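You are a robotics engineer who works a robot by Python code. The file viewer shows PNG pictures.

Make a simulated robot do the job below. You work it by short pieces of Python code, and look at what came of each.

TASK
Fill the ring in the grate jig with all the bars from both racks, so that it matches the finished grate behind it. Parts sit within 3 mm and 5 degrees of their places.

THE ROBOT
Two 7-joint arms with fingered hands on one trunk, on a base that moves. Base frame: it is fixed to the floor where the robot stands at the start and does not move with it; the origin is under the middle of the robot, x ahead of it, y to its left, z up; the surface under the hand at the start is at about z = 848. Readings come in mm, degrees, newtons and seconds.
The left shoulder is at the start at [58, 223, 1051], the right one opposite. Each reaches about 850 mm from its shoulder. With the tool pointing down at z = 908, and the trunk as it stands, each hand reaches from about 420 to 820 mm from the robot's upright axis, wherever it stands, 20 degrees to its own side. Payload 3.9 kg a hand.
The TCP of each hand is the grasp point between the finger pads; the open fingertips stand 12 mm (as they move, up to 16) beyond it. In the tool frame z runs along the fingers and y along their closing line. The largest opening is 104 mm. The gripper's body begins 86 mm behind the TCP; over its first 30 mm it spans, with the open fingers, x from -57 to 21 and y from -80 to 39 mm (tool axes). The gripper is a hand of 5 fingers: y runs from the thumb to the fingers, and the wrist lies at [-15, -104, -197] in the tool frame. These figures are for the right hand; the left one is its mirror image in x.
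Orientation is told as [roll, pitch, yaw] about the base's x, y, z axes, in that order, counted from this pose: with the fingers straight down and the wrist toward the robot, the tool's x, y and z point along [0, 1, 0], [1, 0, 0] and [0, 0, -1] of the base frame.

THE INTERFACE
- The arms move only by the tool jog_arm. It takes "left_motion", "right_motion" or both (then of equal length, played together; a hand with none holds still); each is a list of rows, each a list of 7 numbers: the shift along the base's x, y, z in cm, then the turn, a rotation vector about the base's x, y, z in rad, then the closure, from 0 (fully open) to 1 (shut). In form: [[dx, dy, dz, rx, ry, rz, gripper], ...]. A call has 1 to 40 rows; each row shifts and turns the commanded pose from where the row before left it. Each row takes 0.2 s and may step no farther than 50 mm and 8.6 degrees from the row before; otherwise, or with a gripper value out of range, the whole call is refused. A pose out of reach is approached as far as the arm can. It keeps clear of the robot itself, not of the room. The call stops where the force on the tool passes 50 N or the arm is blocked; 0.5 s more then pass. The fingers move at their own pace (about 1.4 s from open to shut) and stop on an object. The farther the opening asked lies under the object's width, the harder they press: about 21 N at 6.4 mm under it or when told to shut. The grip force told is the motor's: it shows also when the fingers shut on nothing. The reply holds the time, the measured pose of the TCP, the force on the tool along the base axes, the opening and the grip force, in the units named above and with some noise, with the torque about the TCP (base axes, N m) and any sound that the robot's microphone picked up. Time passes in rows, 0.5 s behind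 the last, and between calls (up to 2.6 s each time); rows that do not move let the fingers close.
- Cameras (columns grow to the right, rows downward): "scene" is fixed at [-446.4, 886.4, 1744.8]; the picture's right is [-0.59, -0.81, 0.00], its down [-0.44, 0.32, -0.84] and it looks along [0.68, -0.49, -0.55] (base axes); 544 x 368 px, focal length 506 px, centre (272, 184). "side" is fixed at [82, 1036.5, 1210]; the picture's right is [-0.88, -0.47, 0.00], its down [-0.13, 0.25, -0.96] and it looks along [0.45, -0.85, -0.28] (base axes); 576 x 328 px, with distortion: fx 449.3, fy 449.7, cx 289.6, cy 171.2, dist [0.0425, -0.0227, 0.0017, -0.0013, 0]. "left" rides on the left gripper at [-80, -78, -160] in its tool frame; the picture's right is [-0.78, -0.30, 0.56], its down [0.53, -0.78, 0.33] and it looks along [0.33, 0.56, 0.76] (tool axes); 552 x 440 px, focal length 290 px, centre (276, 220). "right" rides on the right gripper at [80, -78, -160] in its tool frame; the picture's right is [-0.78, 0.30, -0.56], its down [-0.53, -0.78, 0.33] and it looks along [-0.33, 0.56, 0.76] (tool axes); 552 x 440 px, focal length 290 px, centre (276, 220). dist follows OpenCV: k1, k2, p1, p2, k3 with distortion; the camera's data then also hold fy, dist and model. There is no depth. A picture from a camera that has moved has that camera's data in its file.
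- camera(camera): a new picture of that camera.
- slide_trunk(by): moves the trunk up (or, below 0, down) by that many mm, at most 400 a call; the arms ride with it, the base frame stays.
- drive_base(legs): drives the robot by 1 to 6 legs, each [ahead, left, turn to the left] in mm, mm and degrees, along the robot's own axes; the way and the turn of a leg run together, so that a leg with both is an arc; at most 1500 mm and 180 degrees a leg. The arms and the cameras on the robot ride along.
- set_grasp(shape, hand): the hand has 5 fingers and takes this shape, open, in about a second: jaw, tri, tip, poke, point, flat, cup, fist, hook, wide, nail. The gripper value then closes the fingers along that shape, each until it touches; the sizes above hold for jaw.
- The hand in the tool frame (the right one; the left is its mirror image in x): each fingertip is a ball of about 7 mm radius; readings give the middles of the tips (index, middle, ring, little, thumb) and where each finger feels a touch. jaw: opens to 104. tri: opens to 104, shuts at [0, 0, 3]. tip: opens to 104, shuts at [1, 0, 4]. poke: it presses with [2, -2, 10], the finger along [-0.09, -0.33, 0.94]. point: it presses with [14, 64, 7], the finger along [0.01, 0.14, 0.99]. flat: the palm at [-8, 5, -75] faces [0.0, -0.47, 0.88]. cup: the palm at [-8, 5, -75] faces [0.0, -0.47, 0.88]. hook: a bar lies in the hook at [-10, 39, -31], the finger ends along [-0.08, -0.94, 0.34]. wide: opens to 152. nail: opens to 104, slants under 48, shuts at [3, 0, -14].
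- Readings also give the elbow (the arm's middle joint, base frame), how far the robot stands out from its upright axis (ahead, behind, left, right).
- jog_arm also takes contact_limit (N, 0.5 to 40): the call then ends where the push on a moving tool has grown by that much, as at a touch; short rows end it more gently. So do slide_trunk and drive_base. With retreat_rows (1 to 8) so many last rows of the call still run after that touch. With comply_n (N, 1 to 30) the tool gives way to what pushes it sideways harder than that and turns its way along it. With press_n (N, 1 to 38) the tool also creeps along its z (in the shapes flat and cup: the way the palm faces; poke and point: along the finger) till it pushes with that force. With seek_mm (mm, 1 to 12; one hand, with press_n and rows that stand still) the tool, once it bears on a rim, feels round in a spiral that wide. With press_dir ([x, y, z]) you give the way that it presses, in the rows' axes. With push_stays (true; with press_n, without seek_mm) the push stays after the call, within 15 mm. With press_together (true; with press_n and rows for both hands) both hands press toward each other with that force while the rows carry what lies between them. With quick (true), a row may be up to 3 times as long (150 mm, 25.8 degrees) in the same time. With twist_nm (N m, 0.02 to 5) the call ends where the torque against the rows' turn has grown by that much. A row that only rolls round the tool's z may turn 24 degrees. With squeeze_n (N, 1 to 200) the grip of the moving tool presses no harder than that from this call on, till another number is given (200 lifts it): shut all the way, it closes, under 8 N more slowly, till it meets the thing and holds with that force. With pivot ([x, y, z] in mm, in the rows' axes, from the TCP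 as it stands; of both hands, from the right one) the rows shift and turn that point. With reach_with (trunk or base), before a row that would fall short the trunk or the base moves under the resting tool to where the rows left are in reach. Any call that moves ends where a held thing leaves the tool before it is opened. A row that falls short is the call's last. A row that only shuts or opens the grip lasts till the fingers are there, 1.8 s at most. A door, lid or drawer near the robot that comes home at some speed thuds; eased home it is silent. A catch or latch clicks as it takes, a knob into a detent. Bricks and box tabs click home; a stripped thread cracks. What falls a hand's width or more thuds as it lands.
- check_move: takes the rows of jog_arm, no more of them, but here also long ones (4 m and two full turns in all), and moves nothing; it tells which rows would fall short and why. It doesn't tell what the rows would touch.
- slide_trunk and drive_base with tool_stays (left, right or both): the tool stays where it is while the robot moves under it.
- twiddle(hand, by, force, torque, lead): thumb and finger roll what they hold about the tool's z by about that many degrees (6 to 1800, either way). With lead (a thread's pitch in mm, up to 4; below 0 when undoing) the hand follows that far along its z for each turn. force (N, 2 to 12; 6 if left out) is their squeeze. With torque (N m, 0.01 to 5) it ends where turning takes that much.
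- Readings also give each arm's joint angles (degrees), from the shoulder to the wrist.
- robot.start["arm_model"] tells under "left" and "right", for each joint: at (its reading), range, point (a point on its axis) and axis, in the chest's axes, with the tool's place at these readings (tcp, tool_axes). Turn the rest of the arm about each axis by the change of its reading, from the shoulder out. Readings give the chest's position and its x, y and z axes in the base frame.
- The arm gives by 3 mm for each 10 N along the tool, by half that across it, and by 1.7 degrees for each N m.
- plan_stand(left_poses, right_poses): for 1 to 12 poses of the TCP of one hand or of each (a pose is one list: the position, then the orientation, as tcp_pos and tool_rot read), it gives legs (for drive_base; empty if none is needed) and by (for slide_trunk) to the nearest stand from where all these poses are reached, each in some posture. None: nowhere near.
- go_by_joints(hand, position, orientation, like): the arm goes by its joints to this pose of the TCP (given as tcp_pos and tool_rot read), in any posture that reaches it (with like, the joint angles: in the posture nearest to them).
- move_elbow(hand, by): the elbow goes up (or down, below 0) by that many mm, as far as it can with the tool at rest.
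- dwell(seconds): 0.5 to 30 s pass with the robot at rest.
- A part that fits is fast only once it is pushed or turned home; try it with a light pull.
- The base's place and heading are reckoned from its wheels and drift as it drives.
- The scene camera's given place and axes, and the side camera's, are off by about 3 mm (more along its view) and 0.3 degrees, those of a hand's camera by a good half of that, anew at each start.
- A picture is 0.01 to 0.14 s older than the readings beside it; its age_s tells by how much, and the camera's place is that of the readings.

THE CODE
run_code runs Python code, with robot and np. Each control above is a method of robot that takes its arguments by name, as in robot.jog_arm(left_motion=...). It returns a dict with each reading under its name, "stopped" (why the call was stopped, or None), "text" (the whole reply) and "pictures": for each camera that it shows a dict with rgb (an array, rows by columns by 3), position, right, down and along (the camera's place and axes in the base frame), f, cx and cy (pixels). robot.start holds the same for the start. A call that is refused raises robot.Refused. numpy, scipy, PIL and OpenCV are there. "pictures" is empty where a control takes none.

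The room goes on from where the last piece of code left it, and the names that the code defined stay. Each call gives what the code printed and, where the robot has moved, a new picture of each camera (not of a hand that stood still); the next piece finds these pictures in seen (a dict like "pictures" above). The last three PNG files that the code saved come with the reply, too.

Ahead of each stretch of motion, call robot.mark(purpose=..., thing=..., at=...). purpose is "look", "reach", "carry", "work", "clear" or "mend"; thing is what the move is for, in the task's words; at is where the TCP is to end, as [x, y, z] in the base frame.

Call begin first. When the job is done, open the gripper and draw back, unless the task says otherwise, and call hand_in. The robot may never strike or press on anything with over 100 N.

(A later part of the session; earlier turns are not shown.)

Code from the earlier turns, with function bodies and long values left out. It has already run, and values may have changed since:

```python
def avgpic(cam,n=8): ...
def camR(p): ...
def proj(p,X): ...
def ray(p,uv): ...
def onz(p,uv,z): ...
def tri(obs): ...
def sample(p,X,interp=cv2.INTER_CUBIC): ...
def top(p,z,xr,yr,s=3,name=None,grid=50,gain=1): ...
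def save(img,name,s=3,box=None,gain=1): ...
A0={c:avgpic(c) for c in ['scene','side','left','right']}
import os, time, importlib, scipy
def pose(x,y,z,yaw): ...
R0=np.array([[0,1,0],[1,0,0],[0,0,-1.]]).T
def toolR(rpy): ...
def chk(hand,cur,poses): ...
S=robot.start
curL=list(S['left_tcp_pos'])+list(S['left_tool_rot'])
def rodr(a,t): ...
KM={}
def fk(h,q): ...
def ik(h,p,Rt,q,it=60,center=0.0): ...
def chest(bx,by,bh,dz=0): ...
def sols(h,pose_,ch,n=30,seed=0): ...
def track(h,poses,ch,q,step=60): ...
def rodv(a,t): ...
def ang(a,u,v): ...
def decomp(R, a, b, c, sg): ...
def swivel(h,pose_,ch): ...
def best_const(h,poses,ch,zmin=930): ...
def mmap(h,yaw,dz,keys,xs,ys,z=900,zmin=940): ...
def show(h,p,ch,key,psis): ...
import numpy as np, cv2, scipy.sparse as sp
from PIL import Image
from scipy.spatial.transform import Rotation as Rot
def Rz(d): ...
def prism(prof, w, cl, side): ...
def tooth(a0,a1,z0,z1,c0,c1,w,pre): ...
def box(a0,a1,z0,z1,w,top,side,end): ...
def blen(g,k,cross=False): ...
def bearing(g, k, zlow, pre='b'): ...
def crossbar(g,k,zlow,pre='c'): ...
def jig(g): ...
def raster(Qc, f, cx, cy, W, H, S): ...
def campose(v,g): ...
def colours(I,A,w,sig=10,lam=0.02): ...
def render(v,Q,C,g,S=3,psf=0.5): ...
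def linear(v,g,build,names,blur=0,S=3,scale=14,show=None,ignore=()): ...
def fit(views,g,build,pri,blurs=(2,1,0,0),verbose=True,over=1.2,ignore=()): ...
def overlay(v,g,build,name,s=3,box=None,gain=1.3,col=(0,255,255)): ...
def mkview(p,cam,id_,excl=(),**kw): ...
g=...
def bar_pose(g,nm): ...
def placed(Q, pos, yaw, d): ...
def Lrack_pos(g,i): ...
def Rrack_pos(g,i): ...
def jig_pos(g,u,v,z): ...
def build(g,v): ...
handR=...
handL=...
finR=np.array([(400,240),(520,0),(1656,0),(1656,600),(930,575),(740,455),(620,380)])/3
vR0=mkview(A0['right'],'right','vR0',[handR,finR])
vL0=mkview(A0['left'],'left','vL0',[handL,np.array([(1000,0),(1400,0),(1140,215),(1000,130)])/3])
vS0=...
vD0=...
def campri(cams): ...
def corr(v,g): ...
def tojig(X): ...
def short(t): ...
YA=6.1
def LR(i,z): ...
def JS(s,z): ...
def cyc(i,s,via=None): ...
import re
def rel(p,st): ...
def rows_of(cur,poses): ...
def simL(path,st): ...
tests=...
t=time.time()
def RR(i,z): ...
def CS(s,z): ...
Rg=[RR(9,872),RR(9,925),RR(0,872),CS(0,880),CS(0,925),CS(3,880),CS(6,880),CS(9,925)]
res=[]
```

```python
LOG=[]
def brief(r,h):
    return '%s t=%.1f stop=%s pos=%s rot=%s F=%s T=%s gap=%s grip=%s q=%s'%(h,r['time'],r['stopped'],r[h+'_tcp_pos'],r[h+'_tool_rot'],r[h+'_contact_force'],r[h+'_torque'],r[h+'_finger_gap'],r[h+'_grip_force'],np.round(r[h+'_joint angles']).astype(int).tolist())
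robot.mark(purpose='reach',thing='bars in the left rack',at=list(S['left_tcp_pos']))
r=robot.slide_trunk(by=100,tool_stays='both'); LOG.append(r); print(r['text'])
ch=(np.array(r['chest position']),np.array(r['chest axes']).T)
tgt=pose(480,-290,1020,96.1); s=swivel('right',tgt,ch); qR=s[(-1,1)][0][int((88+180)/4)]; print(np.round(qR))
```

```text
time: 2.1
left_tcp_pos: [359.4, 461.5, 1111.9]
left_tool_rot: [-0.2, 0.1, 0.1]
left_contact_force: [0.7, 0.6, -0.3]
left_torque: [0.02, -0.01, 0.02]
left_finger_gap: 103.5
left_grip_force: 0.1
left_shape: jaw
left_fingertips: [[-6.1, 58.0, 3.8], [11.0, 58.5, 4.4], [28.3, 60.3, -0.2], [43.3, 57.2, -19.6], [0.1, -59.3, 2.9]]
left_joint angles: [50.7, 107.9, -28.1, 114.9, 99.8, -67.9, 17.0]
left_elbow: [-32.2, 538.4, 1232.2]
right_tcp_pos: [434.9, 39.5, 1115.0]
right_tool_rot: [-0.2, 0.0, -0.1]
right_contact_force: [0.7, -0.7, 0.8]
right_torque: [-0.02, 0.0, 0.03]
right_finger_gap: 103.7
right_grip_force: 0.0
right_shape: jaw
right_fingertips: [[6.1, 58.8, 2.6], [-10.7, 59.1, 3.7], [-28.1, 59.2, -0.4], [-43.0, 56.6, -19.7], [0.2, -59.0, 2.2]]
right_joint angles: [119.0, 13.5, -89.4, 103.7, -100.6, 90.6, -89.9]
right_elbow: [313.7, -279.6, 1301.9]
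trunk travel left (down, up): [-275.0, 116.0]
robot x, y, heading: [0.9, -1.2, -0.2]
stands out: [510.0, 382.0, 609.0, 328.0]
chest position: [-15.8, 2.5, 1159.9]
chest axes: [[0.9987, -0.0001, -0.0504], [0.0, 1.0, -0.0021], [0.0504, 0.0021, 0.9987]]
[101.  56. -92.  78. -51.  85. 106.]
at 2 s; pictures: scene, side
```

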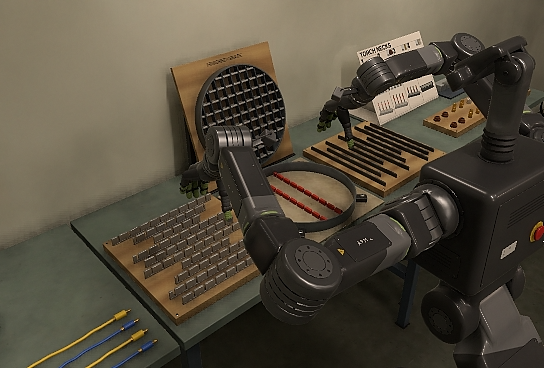

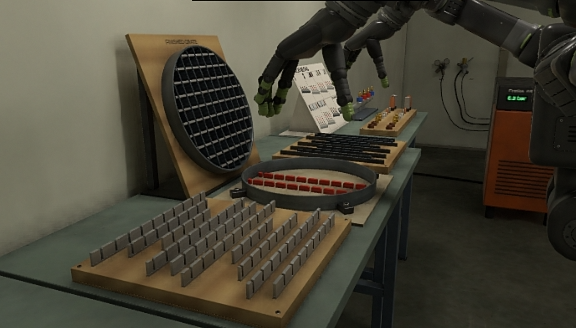

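```python
robot.mark(purpose='reach',thing='dark bars in the right rack',at=tgt[:3])
r=robot.go_by_joints(hand='right',position=tgt[:3],orientation=tgt[3:],like=[float(x) for x in qR]); LOG.append(r); print(r['text'])
curL=list(r['left_tcp_pos'])+list(r['left_tool_rot']); curR=list(r['right_tcp_pos'])+list(r['right_tool_rot'])
for pr in [[],[pose(420,450,1000,YA)],[pose(440,440,980,YA)],[pose(420,440,940,YA)]]:
    print(pr,short(chk('left',curL,pr+cyc(5,5)+cyc(0,4)+cyc(2,0)[:-1])),short(chk('left',curL,pr+cyc(5,5)+cyc(9,7)+cyc(6,9))))
```

```text
time: 6.6
left_tcp_pos: [359.7, 462.1, 1113.4]
left_tool_rot: [-0.2, 0.1, 0.1]
left_contact_force: [0.2, 0.0, -0.6]
left_torque: [0.0, -0.01, -0.03]
left_finger_gap: 103.5
left_grip_force: 0.0
left_shape: jaw
left_fingertips: [[-6.1, 58.0, 3.8], [11.0, 58.5, 4.4], [28.3, 60.3, -0.2], [43.3, 57.2, -19.6], [0.1, -59.3, 2.9]]
left_joint angles: [50.9, 108.0, -28.1, 114.7, 100.0, -68.0, 16.8]
left_elbow: [-32.2, 538.4, 1232.2]
right_tcp_pos: [478.9, -289.0, 1019.6]
right_tool_rot: [0.0, 0.1, 96.1]
right_contact_force: [0.4, -0.4, 0.0]
right_torque: [0.03, 0.01, 0.02]
right_finger_gap: 103.7
right_grip_force: 0.1
right_shape: jaw
right_fingertips: [[6.1, 58.8, 2.6], [-10.7, 59.1, 3.7], [-28.1, 59.2, -0.4], [-43.0, 56.6, -19.7], [0.2, -59.0, 2.2]]
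right_joint angles: [100.1, 56.8, -90.2, 78.6, -51.8, 85.6, 106.5]
right_elbow: [216.3, -485.3, 1181.2]
trunk travel left (down, up): [-275.0, 116.0]
robot x, y, heading: [0.9, -1.2, -0.2]
stands out: [555.0, 382.0, 607.0, 548.0]
chest position: [-15.9, 0.4, 1158.4]
chest axes: [[0.9987, 0.0, -0.0508], [0.0, 1.0, -0.0005], [0.0508, 0.0005, 0.9987]]
[] every row is in reach every row is in reach
[[420, 450, 1000, 0, 0, 6.1]] every row is in reach every row is in reach
[[440, 440, 980, 0, 0, 6.1]] every row is in reach every row is in reach
[[420, 440, 940, 0, 0, 6.1]] every row is in reach every row is in reach
at 7 s; pictures: scene, right, side
```

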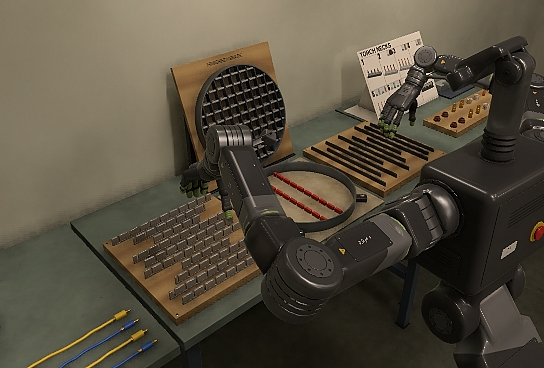

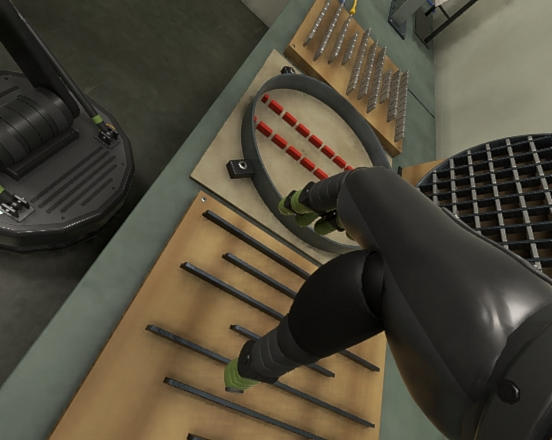

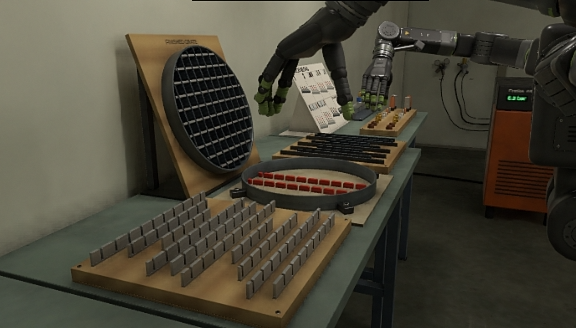

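```python
A1=avgpic('right',4)
for p,rr,h in [(A0['right'],S,'right'),(A1,r,'right'),(A0['left'],S,'left'),(robot.camera(camera='left')['pictures']['left'],r,'left')]:
    Rt=toolR(rr[h+'_tool_rot']); print(h,np.round(Rt.T@(p['position']-np.array(rr[h+'_tcp_pos'])),2),np.round(camR(p)@Rt,4).tolist())
print(seen['right']['position'],A1['position'])
vR1=mkview(A1,'right','vR1',[handR,np.array([(400,160),(552,120),(552,300),(400,200)])])
g.update(pitch=32,lp=34,rp=34,tv=32,bt=5,nw=5,nd=20,tend=156,pt=6,cl_w=22,pu0=184.7,pu1=184.7,pv=184.7,lT=24)
pri=campri(g['_campre'])
for n in 'jx jy jz lx ly lz rx ry rz'.split(): pri[n]=(g[n],10)
for n in 'ja la ra'.split(): pri[n]=(g[n],1)
for n in 'rh th lh rhh lU lV rU rV Ri ct nch sw tch tw rw Rb Rc'.split(): pri[n]=(g[n],1)
def addview(v,pri,sp_=0.3,sr=0.04):
    g['_campre']=g['_campre']+([v['id']] if v['id'] not in g['_campre'] else [])
    for i in range(6): g.setdefault(v['id']+'.%d'%i,0.); pri[v['id']+'.%d'%i]=(0,sp_ if i<3 else sr)
for v in (vR0,vR1,vL0): addview(v,pri)
t=time.time(); sd=fit([vR0,vR1,vL0,vS0,vD0],g,build,pri,(1.5,0.7,0,0,0),over=1.2); print(time.time()-t)
def rep(names,sd=None): print(', '.join('%s %.2f'%(n,g[n])+('±%.2f'%sd[n] if sd else '') for n in names))
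rep(pri,sd); overlay(vR1,g,build,'o1.png',4,(40,0,440,440))
```

```text
right [  78.91  -75.44 -161.48] [[-0.7771, 0.2987, -0.5539], [-0.5351, -0.7769, 0.3317], [-0.3312, 0.5542, 0.7636]]
right [  78.44  -77.38 -160.97] [[-0.7743, 0.2959, -0.5593], [-0.5363, -0.776, 0.3319], [-0.3359, 0.557, 0.7596]]
left [ -81.62  -78.72 -159.08] [[-0.7751, -0.2944, 0.5591], [0.5354, -0.7759, 0.3336], [0.3357, 0.5579, 0.759]]
left [ -80.62  -78.72 -160.18] [[-0.7749, -0.2959, 0.5586], [0.5359, -0.7762, 0.3322], [0.3353, 0.5567, 0.76]]
[ 409.1 -374.  1180.7] [ 409.1 -374.  1180.7]
1.5 [8.5, 12.6, 9.0, 13.4, 8.8] max step 1.70 scene.1
0.7 [8.0, 10.3, 8.6, 12.6, 8.2] max step 1.26 scene.1
0 [6.4, 7.8, 7.0, 10.6, 6.6] max step 0.75 right.2
0 [6.1, 7.4, 6.7, 10.5, 6.3] max step 0.38 rx
0 [6.1, 7.2, 6.6, 10.5, 6.3] max step 0.31 right.1
122.61167168617249
scene.0 -1.82±1.71, scene.1 -4.49±1.34, scene.2 0.52±0.94, scene.3 -0.02±0.04, scene.4 0.02±0.06, scene.5 -0.08±0.04, side.0 0.41±1.41, side.1 -0.17±1.14, side.2 -1.88±0.56, side.3 0.11±0.02, side.4 0.04±0.06, side.5 -0.02±0.03, left.0 -1.50±0.83, left.1 -2.60±0.61, left.2 1.20±1.01, left.3 0.20±0.06, left.4 0.04±0.05, left.5 0.24±0.06, right.0 -1.90±0.70, right.1 0.56±0.58, right.2 2.06±0.90, right.3 -0.26±0.05, right.4 0.08±0.04, right.5 -0.09±0.06, jx 555.14±0.35, jy 51.68±0.32, jz 847.93±1.14, lx 528.19±0.66, ly 436.56±0.33, lz 864.91±1.14, rx 611.70±0.47, ry -329.72±0.33, rz 865.00±1.14, ja 6.23±0.07, la 6.21±0.07, ra 6.26±0.07, rh 35.19±0.10, th 13.47±0.10, lh 22.25±0.07, rhh 12.76±0.11, lU 180.32±0.07, lV 180.39±0.07, rU 180.70±0.16, rV 180.55±0.12, Ri 165.89±0.07, ct 4.35±0.07, nch 1.82±0.05, sw 6.06±0.14, tch 1.80±0.17, tw 7.53±0.09, rw 4.43±0.08, Rb 164.30±0.07, Rc 164.42±0.13, vR0.0 0.11±0.28, vR0.1 0.02±0.29, vR0.2 -0.12±0.26, vR0.3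 -0.00±0.03, vR0.4 -0.01±0.03, vR0.5 0.03±0.03, vR1.0 -0.16±0.28, vR1.1 0.00±0.29, vR1.2 0.17±0.26, vR1.3 -0.01±0.03, vR1.4 0.02±0.03, vR1.5 -0.04±0.03, vL0.0 -0.05±0.30, vL0.1 -0.08±0.30, vL0.2 0.03±0.30, vL0.3 0.01±0.04, vL0.4 0.00±0.04, vL0.5 0.01±0.04
at 7 s; pictures: o1.png
```

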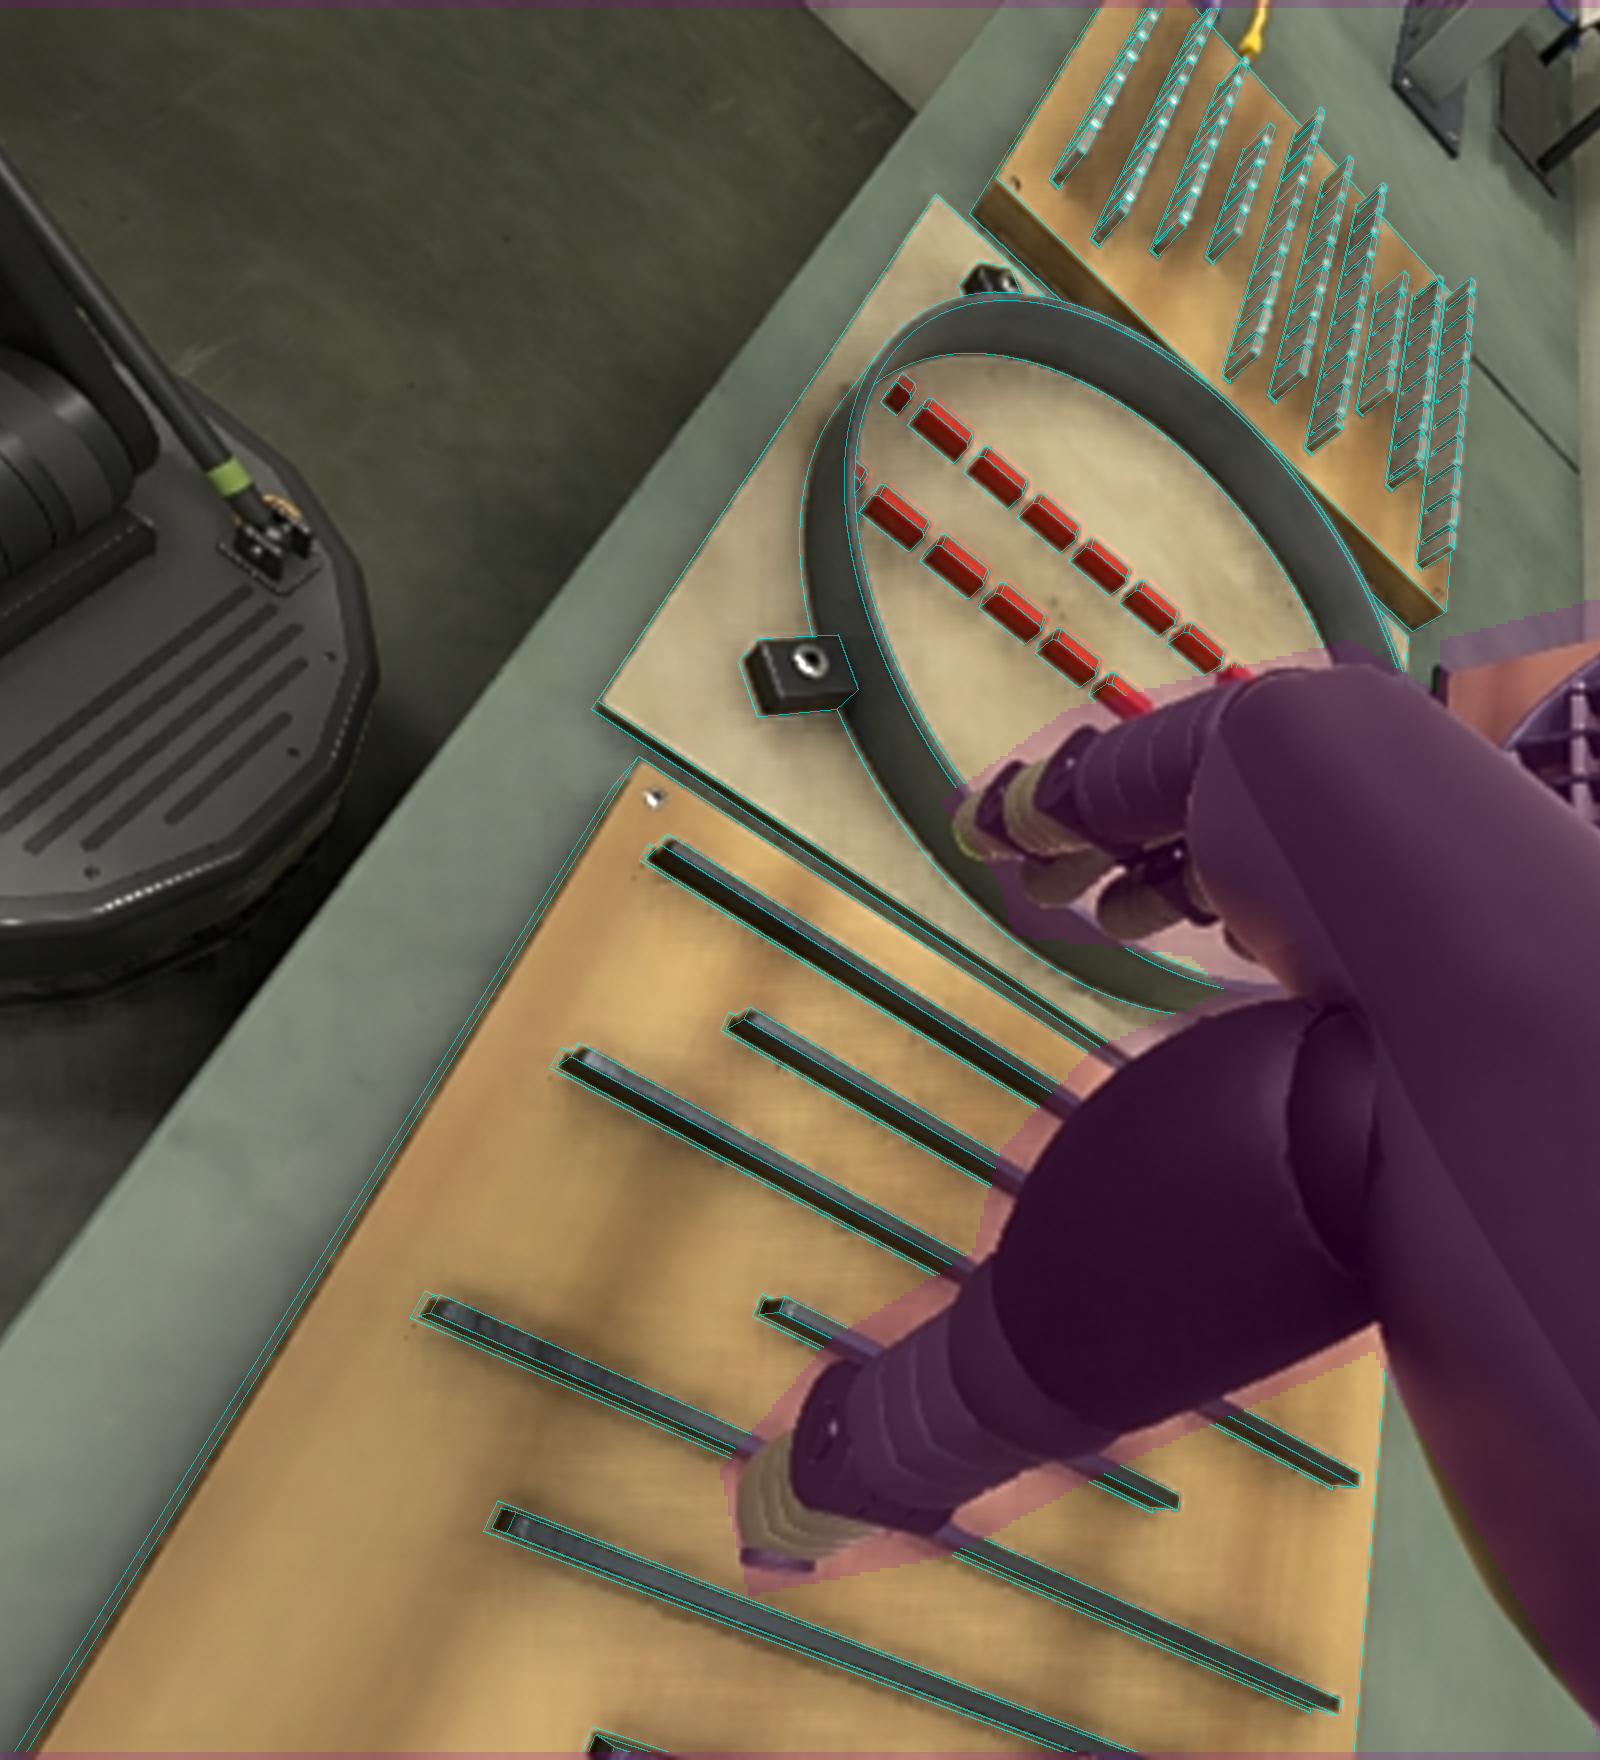

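```python
from scipy.spatial.transform import Slerp
def dense(pts,rad):
    pts=[np.array(p,float) for p in pts]; out=[pts[0]]
    for i in range(1,len(pts)-1):
        a,b,c=pts[i-1],pts[i],pts[i+1]; r1,r2=rad[i-1] if np.ndim(rad[i-1]) else (rad[i-1],rad[i-1])
        l1,l2=np.linalg.norm(a-b),np.linalg.norm(c-b)
        p0=b+(a-b)/l1*min(r1,l1*(1 if i==1 else 0.5)); p2=b+(c-b)/l2*min(r2,l2*(1 if i==len(pts)-2 else 0.5))
        for t in np.linspace(0,1,25): out.append((1-t)**2*p0+2*t*(1-t)*b+t*t*p2)
    out.append(pts[-1]); out=np.array(out); s=np.r_[0,np.cumsum(np.linalg.norm(np.diff(out,axis=0),axis=1))]
    ss=np.linspace(0,s[-1],max(3,int(s[-1]/0.5))); return np.stack([np.interp(ss,s,out[:,k]) for k in range(3)],1),ss
def plan(pts,rad,R0_,R1_,g0,g1,vmax=210,acc=320,slow0=(0,50),slow1=(0,50),rot=(0.1,0.9),grip=(0.1,0.7)):
    P_,s=dense(pts,rad); ds=s[1]; v=np.full(len(s),float(vmax))
    T=np.gradient(P_,ds,axis=0); kap=np.linalg.norm(np.gradient(T,ds,axis=0),axis=1); v=np.minimum(v,np.sqrt(acc*1.2/np.maximum(kap,1e-6)))
    v[s<slow0[0]]=np.minimum(v[s<slow0[0]],slow0[1]); m=s>s[-1]-slow1[0]; v[m]=np.minimum(v[m],slow1[1]); v[0]=v[-1]=0
    for i in range(1,len(v)): v[i]=min(v[i],np.sqrt(v[i-1]**2+2*acc*ds))
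    for i in range(len(v)-2,-1,-1): v[i]=min(v[i],np.sqrt(v[i+1]**2+2*acc*0.7*ds))
    t=np.r_[0,np.cumsum(2*ds/(v[1:]+v[:-1]))]; n=int(np.ceil(t[-1]/0.2)); sk=np.interp(np.linspace(0,t[-1],n+1),t,s)
    X=np.stack([np.interp(sk,s,P_[:,k]) for k in range(3)],1)
    def ramp(ab): u=np.clip((sk/s[-1]-ab[0])/(ab[1]-ab[0]),0,1); return u*u*(3-2*u)
    rv=Rot.from_matrix(R1_@R0_.T).as_rotvec(); dr=np.diff(ramp(rot)); gg=g0+(g1-g0)*ramp(grip)
    return [[float(x) for x in list(np.diff(X,axis=0)[k]/10)+list(rv*dr[k])+[gg[k+1]]] for k in range(n)]
MS={'left':[],'right':[]}
def note_(r,h):
    p=r['pictures'].get(h) if r.get('pictures') else None
    if p is None: p=robot.camera(camera=h)['pictures'][h]
    Rt=toolR(r[h+'_tool_rot']); MS[h].append((Rt.T@(p['position']-np.array(r[h+'_tcp_pos'])),camR(p)@Rt)); return p
note_(S,'left'); note_(S,'right'); note_(r,'left'); note_(r,'right')
b5=Lrack_pos(g,5); YA=6.22; RL=toolR([0,0,YA]); hov=b5+[0,0,28]
robot.mark(purpose='reach',thing='long notched bar in the left rack',at=hov.tolist())
r=robot.set_grasp(shape='tri',hand='left'); LOG.append(r); print(brief(r,'left'),r['left_fingertips']); note_(r,'left')
p0=np.array(r['left_tcp_pos']); rows=plan([p0,hov+[-10,0,50],hov],[80],toolR(r['left_tool_rot']),RL,0,0.82)
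print(len(rows),short(robot.check_move(left_motion=rows)['text']))
r=robot.jog_arm(left_motion=rows); LOG.append(r); print(hov); print(r['text']); pL=note_(r,'left')
print([np.round(m[0],2) for m in MS['left']])
```

```text
left t=7.5 stop=None pos=[359.7, 462.1, 1113.5] rot=[-0.2, 0.1, 0.1] F=[0.2, -0.2, 0.1] T=[-0.01, 0.0, 0.03] gap=102.1 grip=0.2 q=[51, 108, -28, 115, 100, -68, 17] [[-7.4, 57.7, 2.9], [8.8, 59.8, 3.9], [24.8, -6.7, -52.5], [37.4, -8.9, -55.8], [0.1, -59.3, 2.9]]
11 every row is in reach
[511.29191018 434.72018074 915.16771578]
time: 10.9
left_tcp_pos: [509.1, 433.2, 914.8]
left_tool_rot: [0.1, -0.2, 6.0]
left_contact_force: [0.3, -0.7, -0.1]
left_torque: [-0.01, 0.01, 0.02]
left_finger_gap: 17.0
left_grip_force: 0.0
left_shape: tri
left_fingertips: [[-8.1, 15.7, 3.9], [9.0, 16.1, 3.4], [24.8, -7.2, -55.6], [36.3, -8.2, -61.6], [0.0, -17.4, 3.3]]
left_joint angles: [40.7, 68.9, -32.4, 100.0, 57.3, -66.6, 29.1]
left_elbow: [117.0, 526.1, 1066.5]
right_tcp_pos: [481.6, -289.7, 1018.6]
right_tool_rot: [0.1, 0.1, 96.1]
right_contact_force: [-0.9, -0.7, -1.1]
right_torque: [-0.01, 0.0, -0.03]
right_finger_gap: 103.7
right_grip_force: 0.0
right_shape: jaw
right_fingertips: [[6.1, 58.8, 2.6], [-10.7, 59.1, 3.7], [-28.1, 59.2, -0.4], [-43.0, 56.6, -19.7], [0.2, -59.0, 2.2]]
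right_joint angles: [100.1, 56.7, -90.2, 78.5, -51.8, 85.7, 106.6]
right_elbow: [219.7, -486.7, 1182.4]
left joints allow a turn about the tool's z of: [120.0, -170.0]
trunk travel left (down, up): [-275.0, 116.0]
robot x, y, heading: [0.9, -1.2, -0.2]
stands out: [564.0, 382.0, 598.0, 548.0]
chest position: [-14.9, 0.4, 1159.9]
chest axes: [[0.9986, 0.0, -0.0521], [0.0, 1.0, -0.0003], [0.0521, 0.0003, 0.9986]]
[array([ -81.62,  -78.72, -159.08]), array([ -80.62,  -78.72, -160.18]), array([ -80.72,  -78.72, -160.18]), array([ -78.72,  -78.23, -159.71])]
at 11 s; pictures: scene, left, side
```

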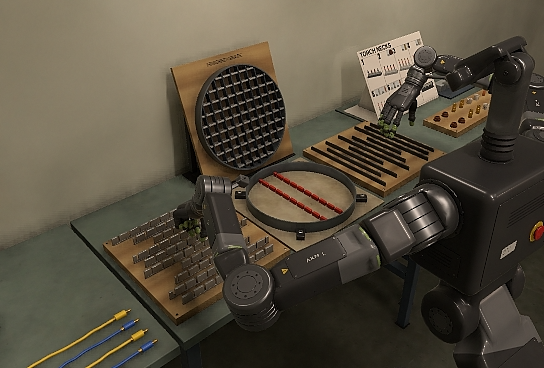

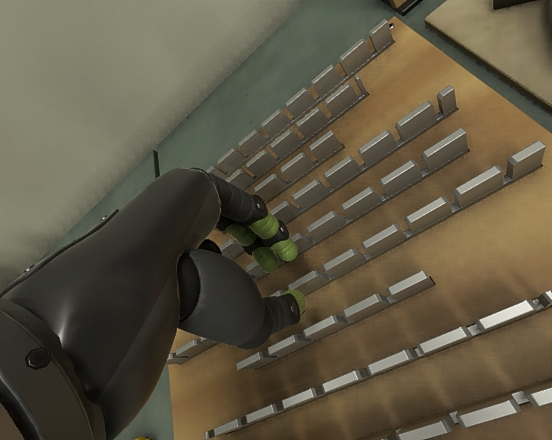

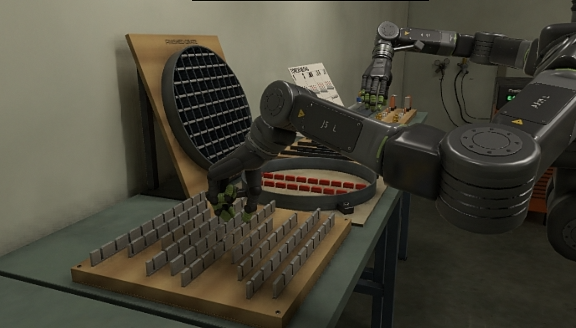

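```python
pR=note_(r,'right'); print(pR['position'],A1['position'],np.degrees(Rot.from_matrix(camR(pR).T@camR(A1)).as_rotvec()))
print([np.round(m[0],2) for m in MS['right']])
A2=avgpic('left',4); A3=avgpic('right',3); A4=avgpic('scene',6); A5=avgpic('side',6)
vR2=mkview(A3,'right','vR2',[handR,np.array([(400,160),(552,120),(552,300),(400,200)]),np.array([(270,0),(420,0),(420,160),(280,60)])]); pr={}; addview(vR2,pr,2,0.3)
sd=fit([vR2],g,build,pr,(1,0,0),over=1.1); rep(pr,sd); rep(['vR1.%d'%i for i in range(6)])
save(A2['rgb'],'z1.png',3); save(A5['rgb'],'z2.png',9,(180,120,300,260),gain=1.8)
```

```text
[ 409.5 -375.  1179. ] [ 409.1 -374.  1180.7] [-0.06851256  0.1797638   0.03297078]
[array([  78.91,  -75.44, -161.48]), array([  78.44,  -77.38, -160.97]), array([  81.04,  -77.44, -160.12])]
1 [10.7] max step 2.17 vR2.0
0 [7.2] max step 0.99 vR2.1
0 [6.8] max step 0.60 vR2.1
vR2.0 -1.53±0.22, vR2.1 -1.61±0.16, vR2.2 -0.37±0.10, vR2.3 0.11±0.02, vR2.4 -0.35±0.03, vR2.5 0.01±0.02
vR1.0 -0.16, vR1.1 0.00, vR1.2 0.17, vR1.3 -0.01, vR1.4 0.02, vR1.5 -0.04
at 11 s; pictures: z1.png, z2.png
```

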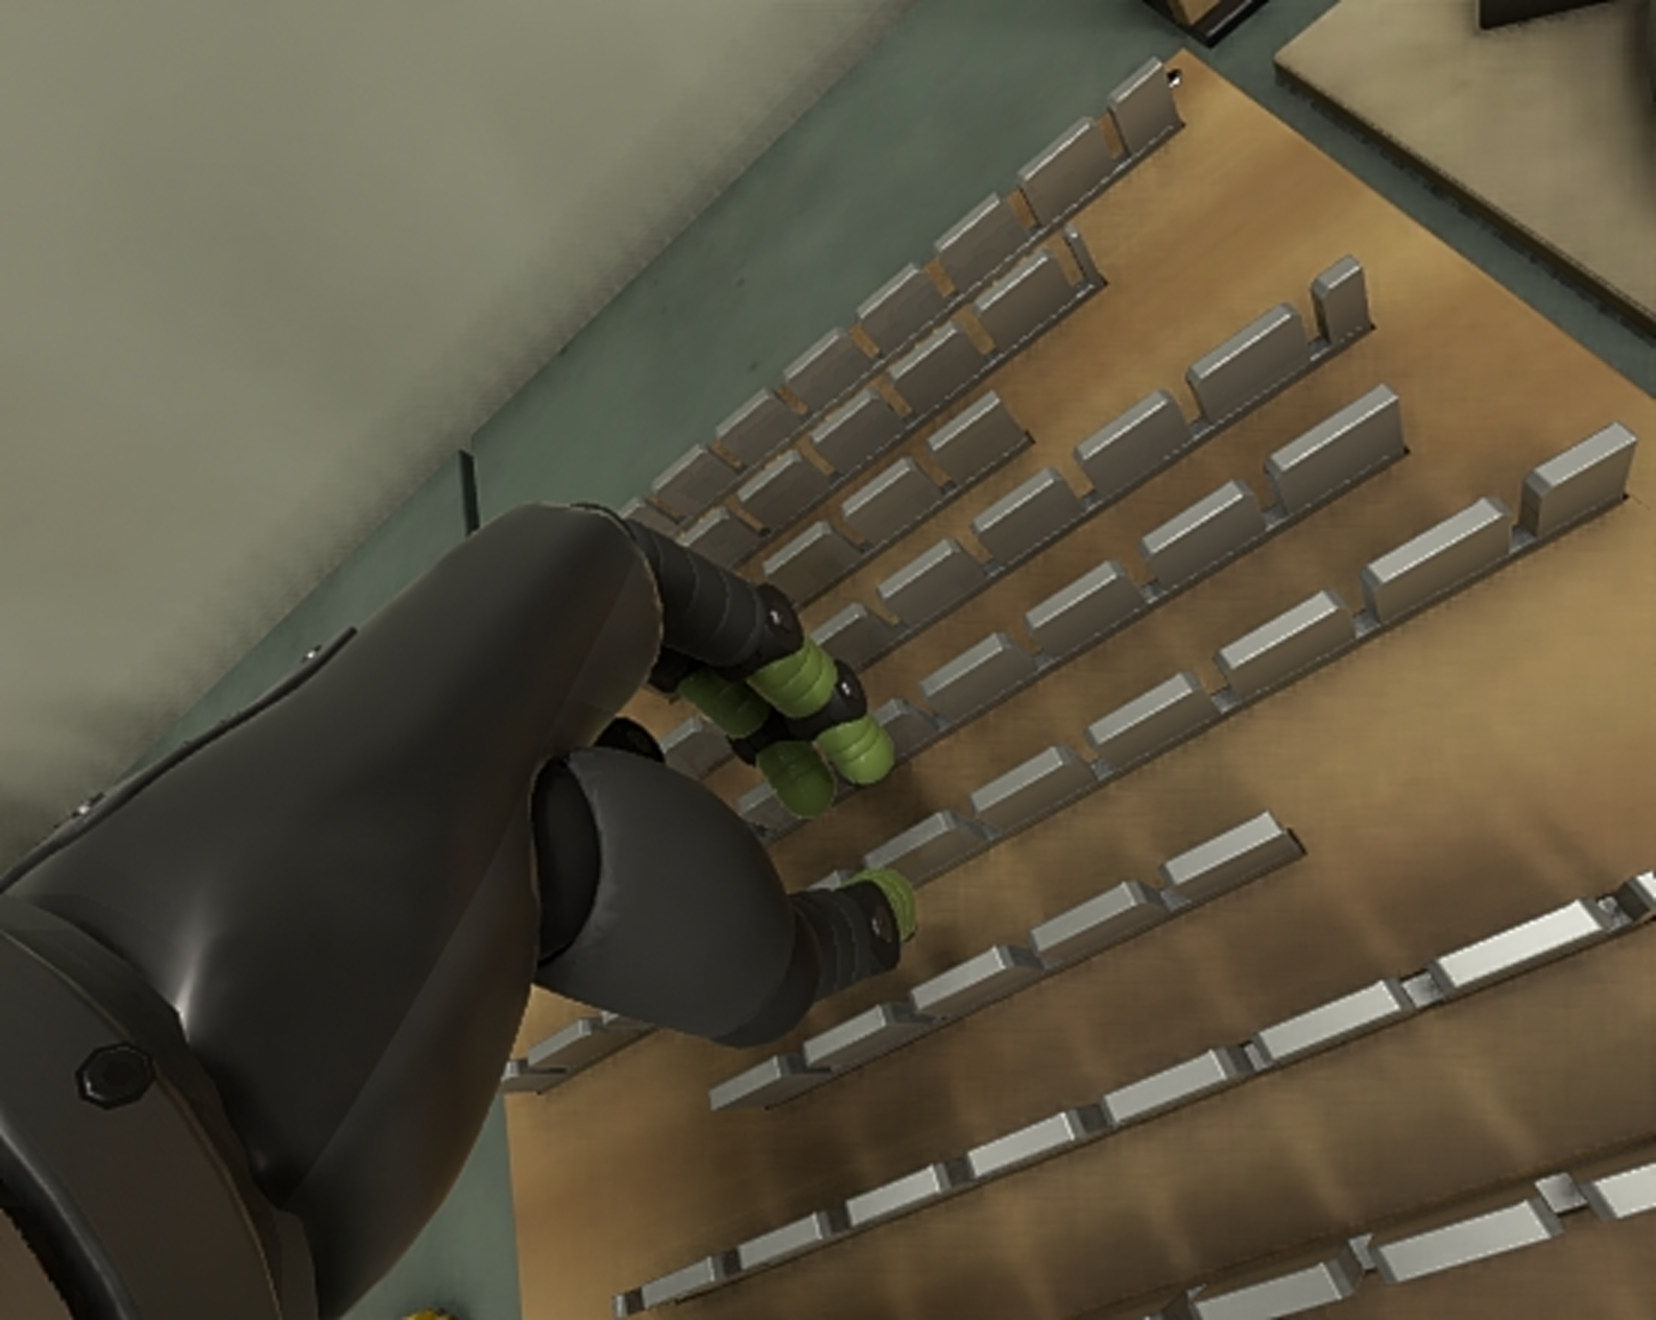

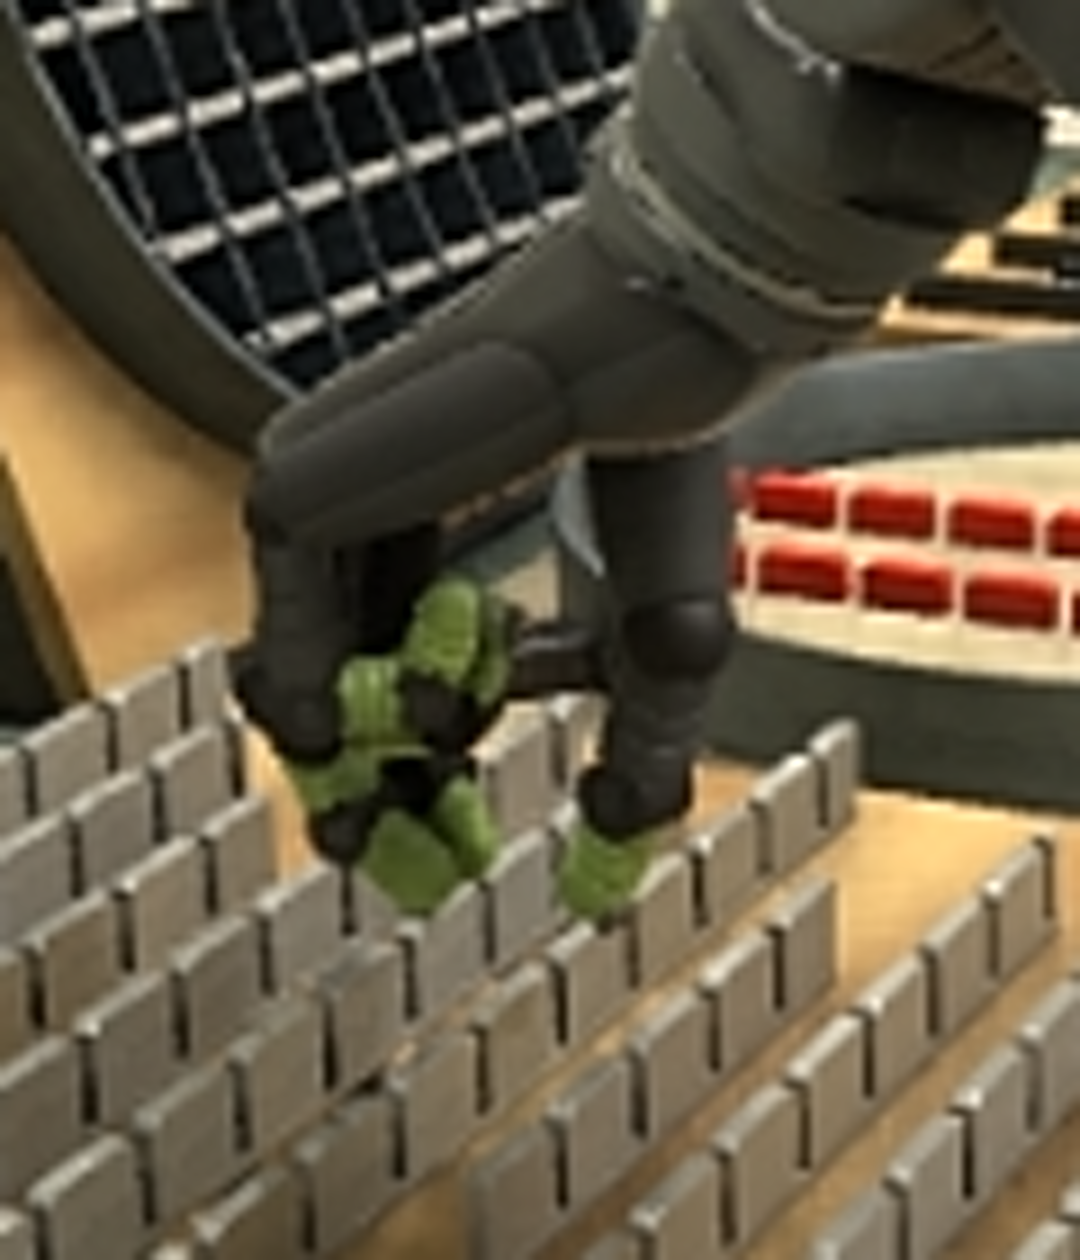

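```python
Ra,pa=campose(vR1,g); Rb_,pb=campose(vR2,g); print('right cam truly moved',np.round(pb-pa,2),np.round(np.degrees(Rot.from_matrix(Rb_.T@Ra).as_rotvec()),3))
MIR=np.diag([-1,1,1.])
def nominal():
    Ms=[m[1] for m in MS['left']]+[MIR@m[1]@MIR for m in MS['right']]
    U,_,Vt=np.linalg.svd(np.mean(Ms,0)); M=U@Vt
    return {'left':(np.array([-80,-78,-160.]),M),'right':(np.array([80,-78,-160.]),MIR@M@MIR)}
NOM=nominal(); print(np.round(NOM['left'][1],4))
def handview(p,r,h,id_,excl,**kw):
    v=mkview(p,h,id_,excl,**kw); Rt=toolR(r[h+'_tool_rot']); t,M=NOM[h]
    v['p']=(v['p']+np.array(r[h+'_tcp_pos'])+Rt@t)/2; U,_,Vt=np.linalg.svd(v['R']+M@Rt.T); v['R']=U@Vt
    v['tR']=v['R'].T@M; v['tp']=v['p']-v['tR']@t; v['tips']=np.array(r[h+'_fingertips']); return v
def toolpose(v,g):
    g0=dict(g); g0.update({v['cam']+'.%d'%i:0 for i in range(6)}); R,p=campose(v,g0); t,M=NOM[v['cam']]; Rt=R.T@M
    return p-Rt@t,Rt
def rpy(R): return Rot.from_matrix(R@R0.T).as_euler('xyz',degrees=True)
triL=np.array([(0,830),(320,605),(530,485),(620,495),(700,545),(800,585),(875,680),(910,750),(890,795),(820,835),(780,825),(800,875),(890,850),(935,895),(915,975),(820,1020),(760,1065),(700,1055),(545,1010),(370,1320),(0,1320)])/3
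rA=r
vL1=handview(A2,r,'left','vL1',[triL,np.array([(1130,0),(1290,0),(1210,55)])/3])
vL0=handview(A0['left'],S,'left','vL0',[handL,np.array([(1000,0),(1400,0),(1140,215),(1000,130)])/3])
vR0=handview(A0['right'],S,'right','vR0',[handR,finR]); vR0['mask'][190:,400:]&=(np.arange(190,440)[:,None]>330).astype(np.uint8)
vR1=handview(A1,LOG[1],'right','vR1',[handR,np.array([(400,160),(552,120),(552,300),(400,200)])])
vS1=mkview(A4,'scene','vS1',[np.array([(168,225),(185,170),(165,60),(300,30),(300,158),(255,170),(250,200),(262,225),(300,250),(400,205),(420,170),(544,140),(544,368),(215,368),(215,280),(205,240)]),np.array([(375,140),(375,30),(544,30),(544,150),(420,125)])])
pri=campri(g['_campre'][:4])
for n in 'jx jy jz lx ly lz rx ry rz'.split(): pri[n]=(g[n],10)
for n in 'ja la ra'.split(): pri[n]=(g[n],1)
for n in 'lh rhh Ri nch Rb Rc nw bt nd pg'.split(): pri[n]=(g[n],1)
for v in (vR0,vR1,vL0,vL1): addview(v,pri,0.7,0.11)
t=time.time(); sd=fit([vR0,vR1,vL0,vL1,vS1,vD0],g,build,pri,(1.5,0.5,0,0),over=1.2); print(time.time()-t)
rep(pri,sd); overlay(vL1,g,build,'o1.png',3)
tp,tR=toolpose(vL1,g); print('tool',tp,rpy(tR),'bar',Lrack_pos(g,5))
c=corr(vL1,g); im=np.clip(cv2.resize(vL1['I'],None,fx=10,fy=10,interpolation=cv2.INTER_CUBIC)*1.4,0,255).astype(np.uint8)
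for k in (0,1,4):
    X=tp+tR@vL1['tips'][k]; uv=proj(c,X)*10; cv2.circle(im,(int(uv[0]),int(uv[1])),int(7*2901/((X-c['position'])@c['along'])),(255,0,255),1)
Image.fromarray(im[2100:3300,2300:3300]).save('o2.png')
```

```text
right cam truly moved [-1.76 -0.69 -1.51] [ 0.051 -0.156 -0.126]
[[-0.7755 -0.2959  0.5577]
 [ 0.5353 -0.7764  0.3325]
 [ 0.3347  0.5564  0.7605]]
1.5 [9.4, 10.1, 9.3, 10.3, 13.4, 8.7] max step 1.82 side.2
0.5 [7.6, 8.1, 8.2, 7.8, 12.0, 7.8] max step 2.10 side.2
0 [6.3, 6.8, 6.8, 6.3, 10.3, 6.4] max step 0.53 scene.2
0 [6.2, 6.6, 6.6, 6.1, 10.2, 6.3] max step 0.30 scene.0
84.5523030757904
scene.0 -1.46±1.79, scene.1 -4.02±1.40, scene.2 0.62±1.07, scene.3 -0.02±0.04, scene.4 0.07±0.06, scene.5 -0.11±0.05, side.0 -0.14±1.45, side.1 -0.22±1.15, side.2 -2.53±0.75, side.3 0.13±0.02, side.4 0.04±0.07, side.5 -0.04±0.03, left.0 -1.27±0.90, left.1 -2.02±0.82, left.2 1.25±1.08, left.3 0.14±0.08, left.4 0.05±0.07, left.5 0.25±0.08, right.0 -1.71±0.84, right.1 -1.01±0.74, right.2 2.37±1.00, right.3 -0.18±0.08, right.4 0.05±0.07, right.5 -0.06±0.08, jx 555.29±0.61, jy 52.74±0.61, jz 847.87±1.15, lx 528.23±0.78, ly 437.45±0.61, lz 865.09±1.15, rx 612.33±0.73, ry -328.59±0.63, rz 864.70±1.16, ja 6.24±0.07, la 6.19±0.07, ra 6.22±0.07, lh 22.26±0.05, rhh 12.94±0.10, Ri 165.82±0.04, nch 1.98±0.04, Rb 164.31±0.04, Rc 164.39±0.11, nw 5.10±0.06, bt 4.80±0.02, nd 19.16±0.17, pg 1.19±0.03, vR0.0 0.38±0.61, vR0.1 0.04±0.64, vR0.2 -0.13±0.57, vR0.3 -0.07±0.07, vR0.4 0.17±0.07, vR0.5 0.01±0.07, vR1.0 -0.67±0.62, vR1.1 -0.21±0.64, vR1.2 0.42±0.57, vR1.3 -0.00±0.07, vR1.4 -0.15±0.07, vR1.5 -0.03±0.07, vL0.0 0.33±0.51, vL0.1 -0.37±0.49, vL0.2 0.00±0.49, vL0.3 0.05±0.07, vL0.4 0.11±0.07, vL0.5 -0.01±0.07, vL1.0 -0.55±0.50, vL1.1 0.03±0.49, vL1.2 0.15±0.49, vL1.3 0.00±0.07, vL1.4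 -0.08±0.07, vL1.5 0.11±0.07
tool [508.94455753 434.00032455 914.59476594] [-0.07896457 -0.2037782   6.13246148] bar [511.32974023 435.61678617 887.3494226 ]
at 11 s; pictures: o1.png, o2.png
```

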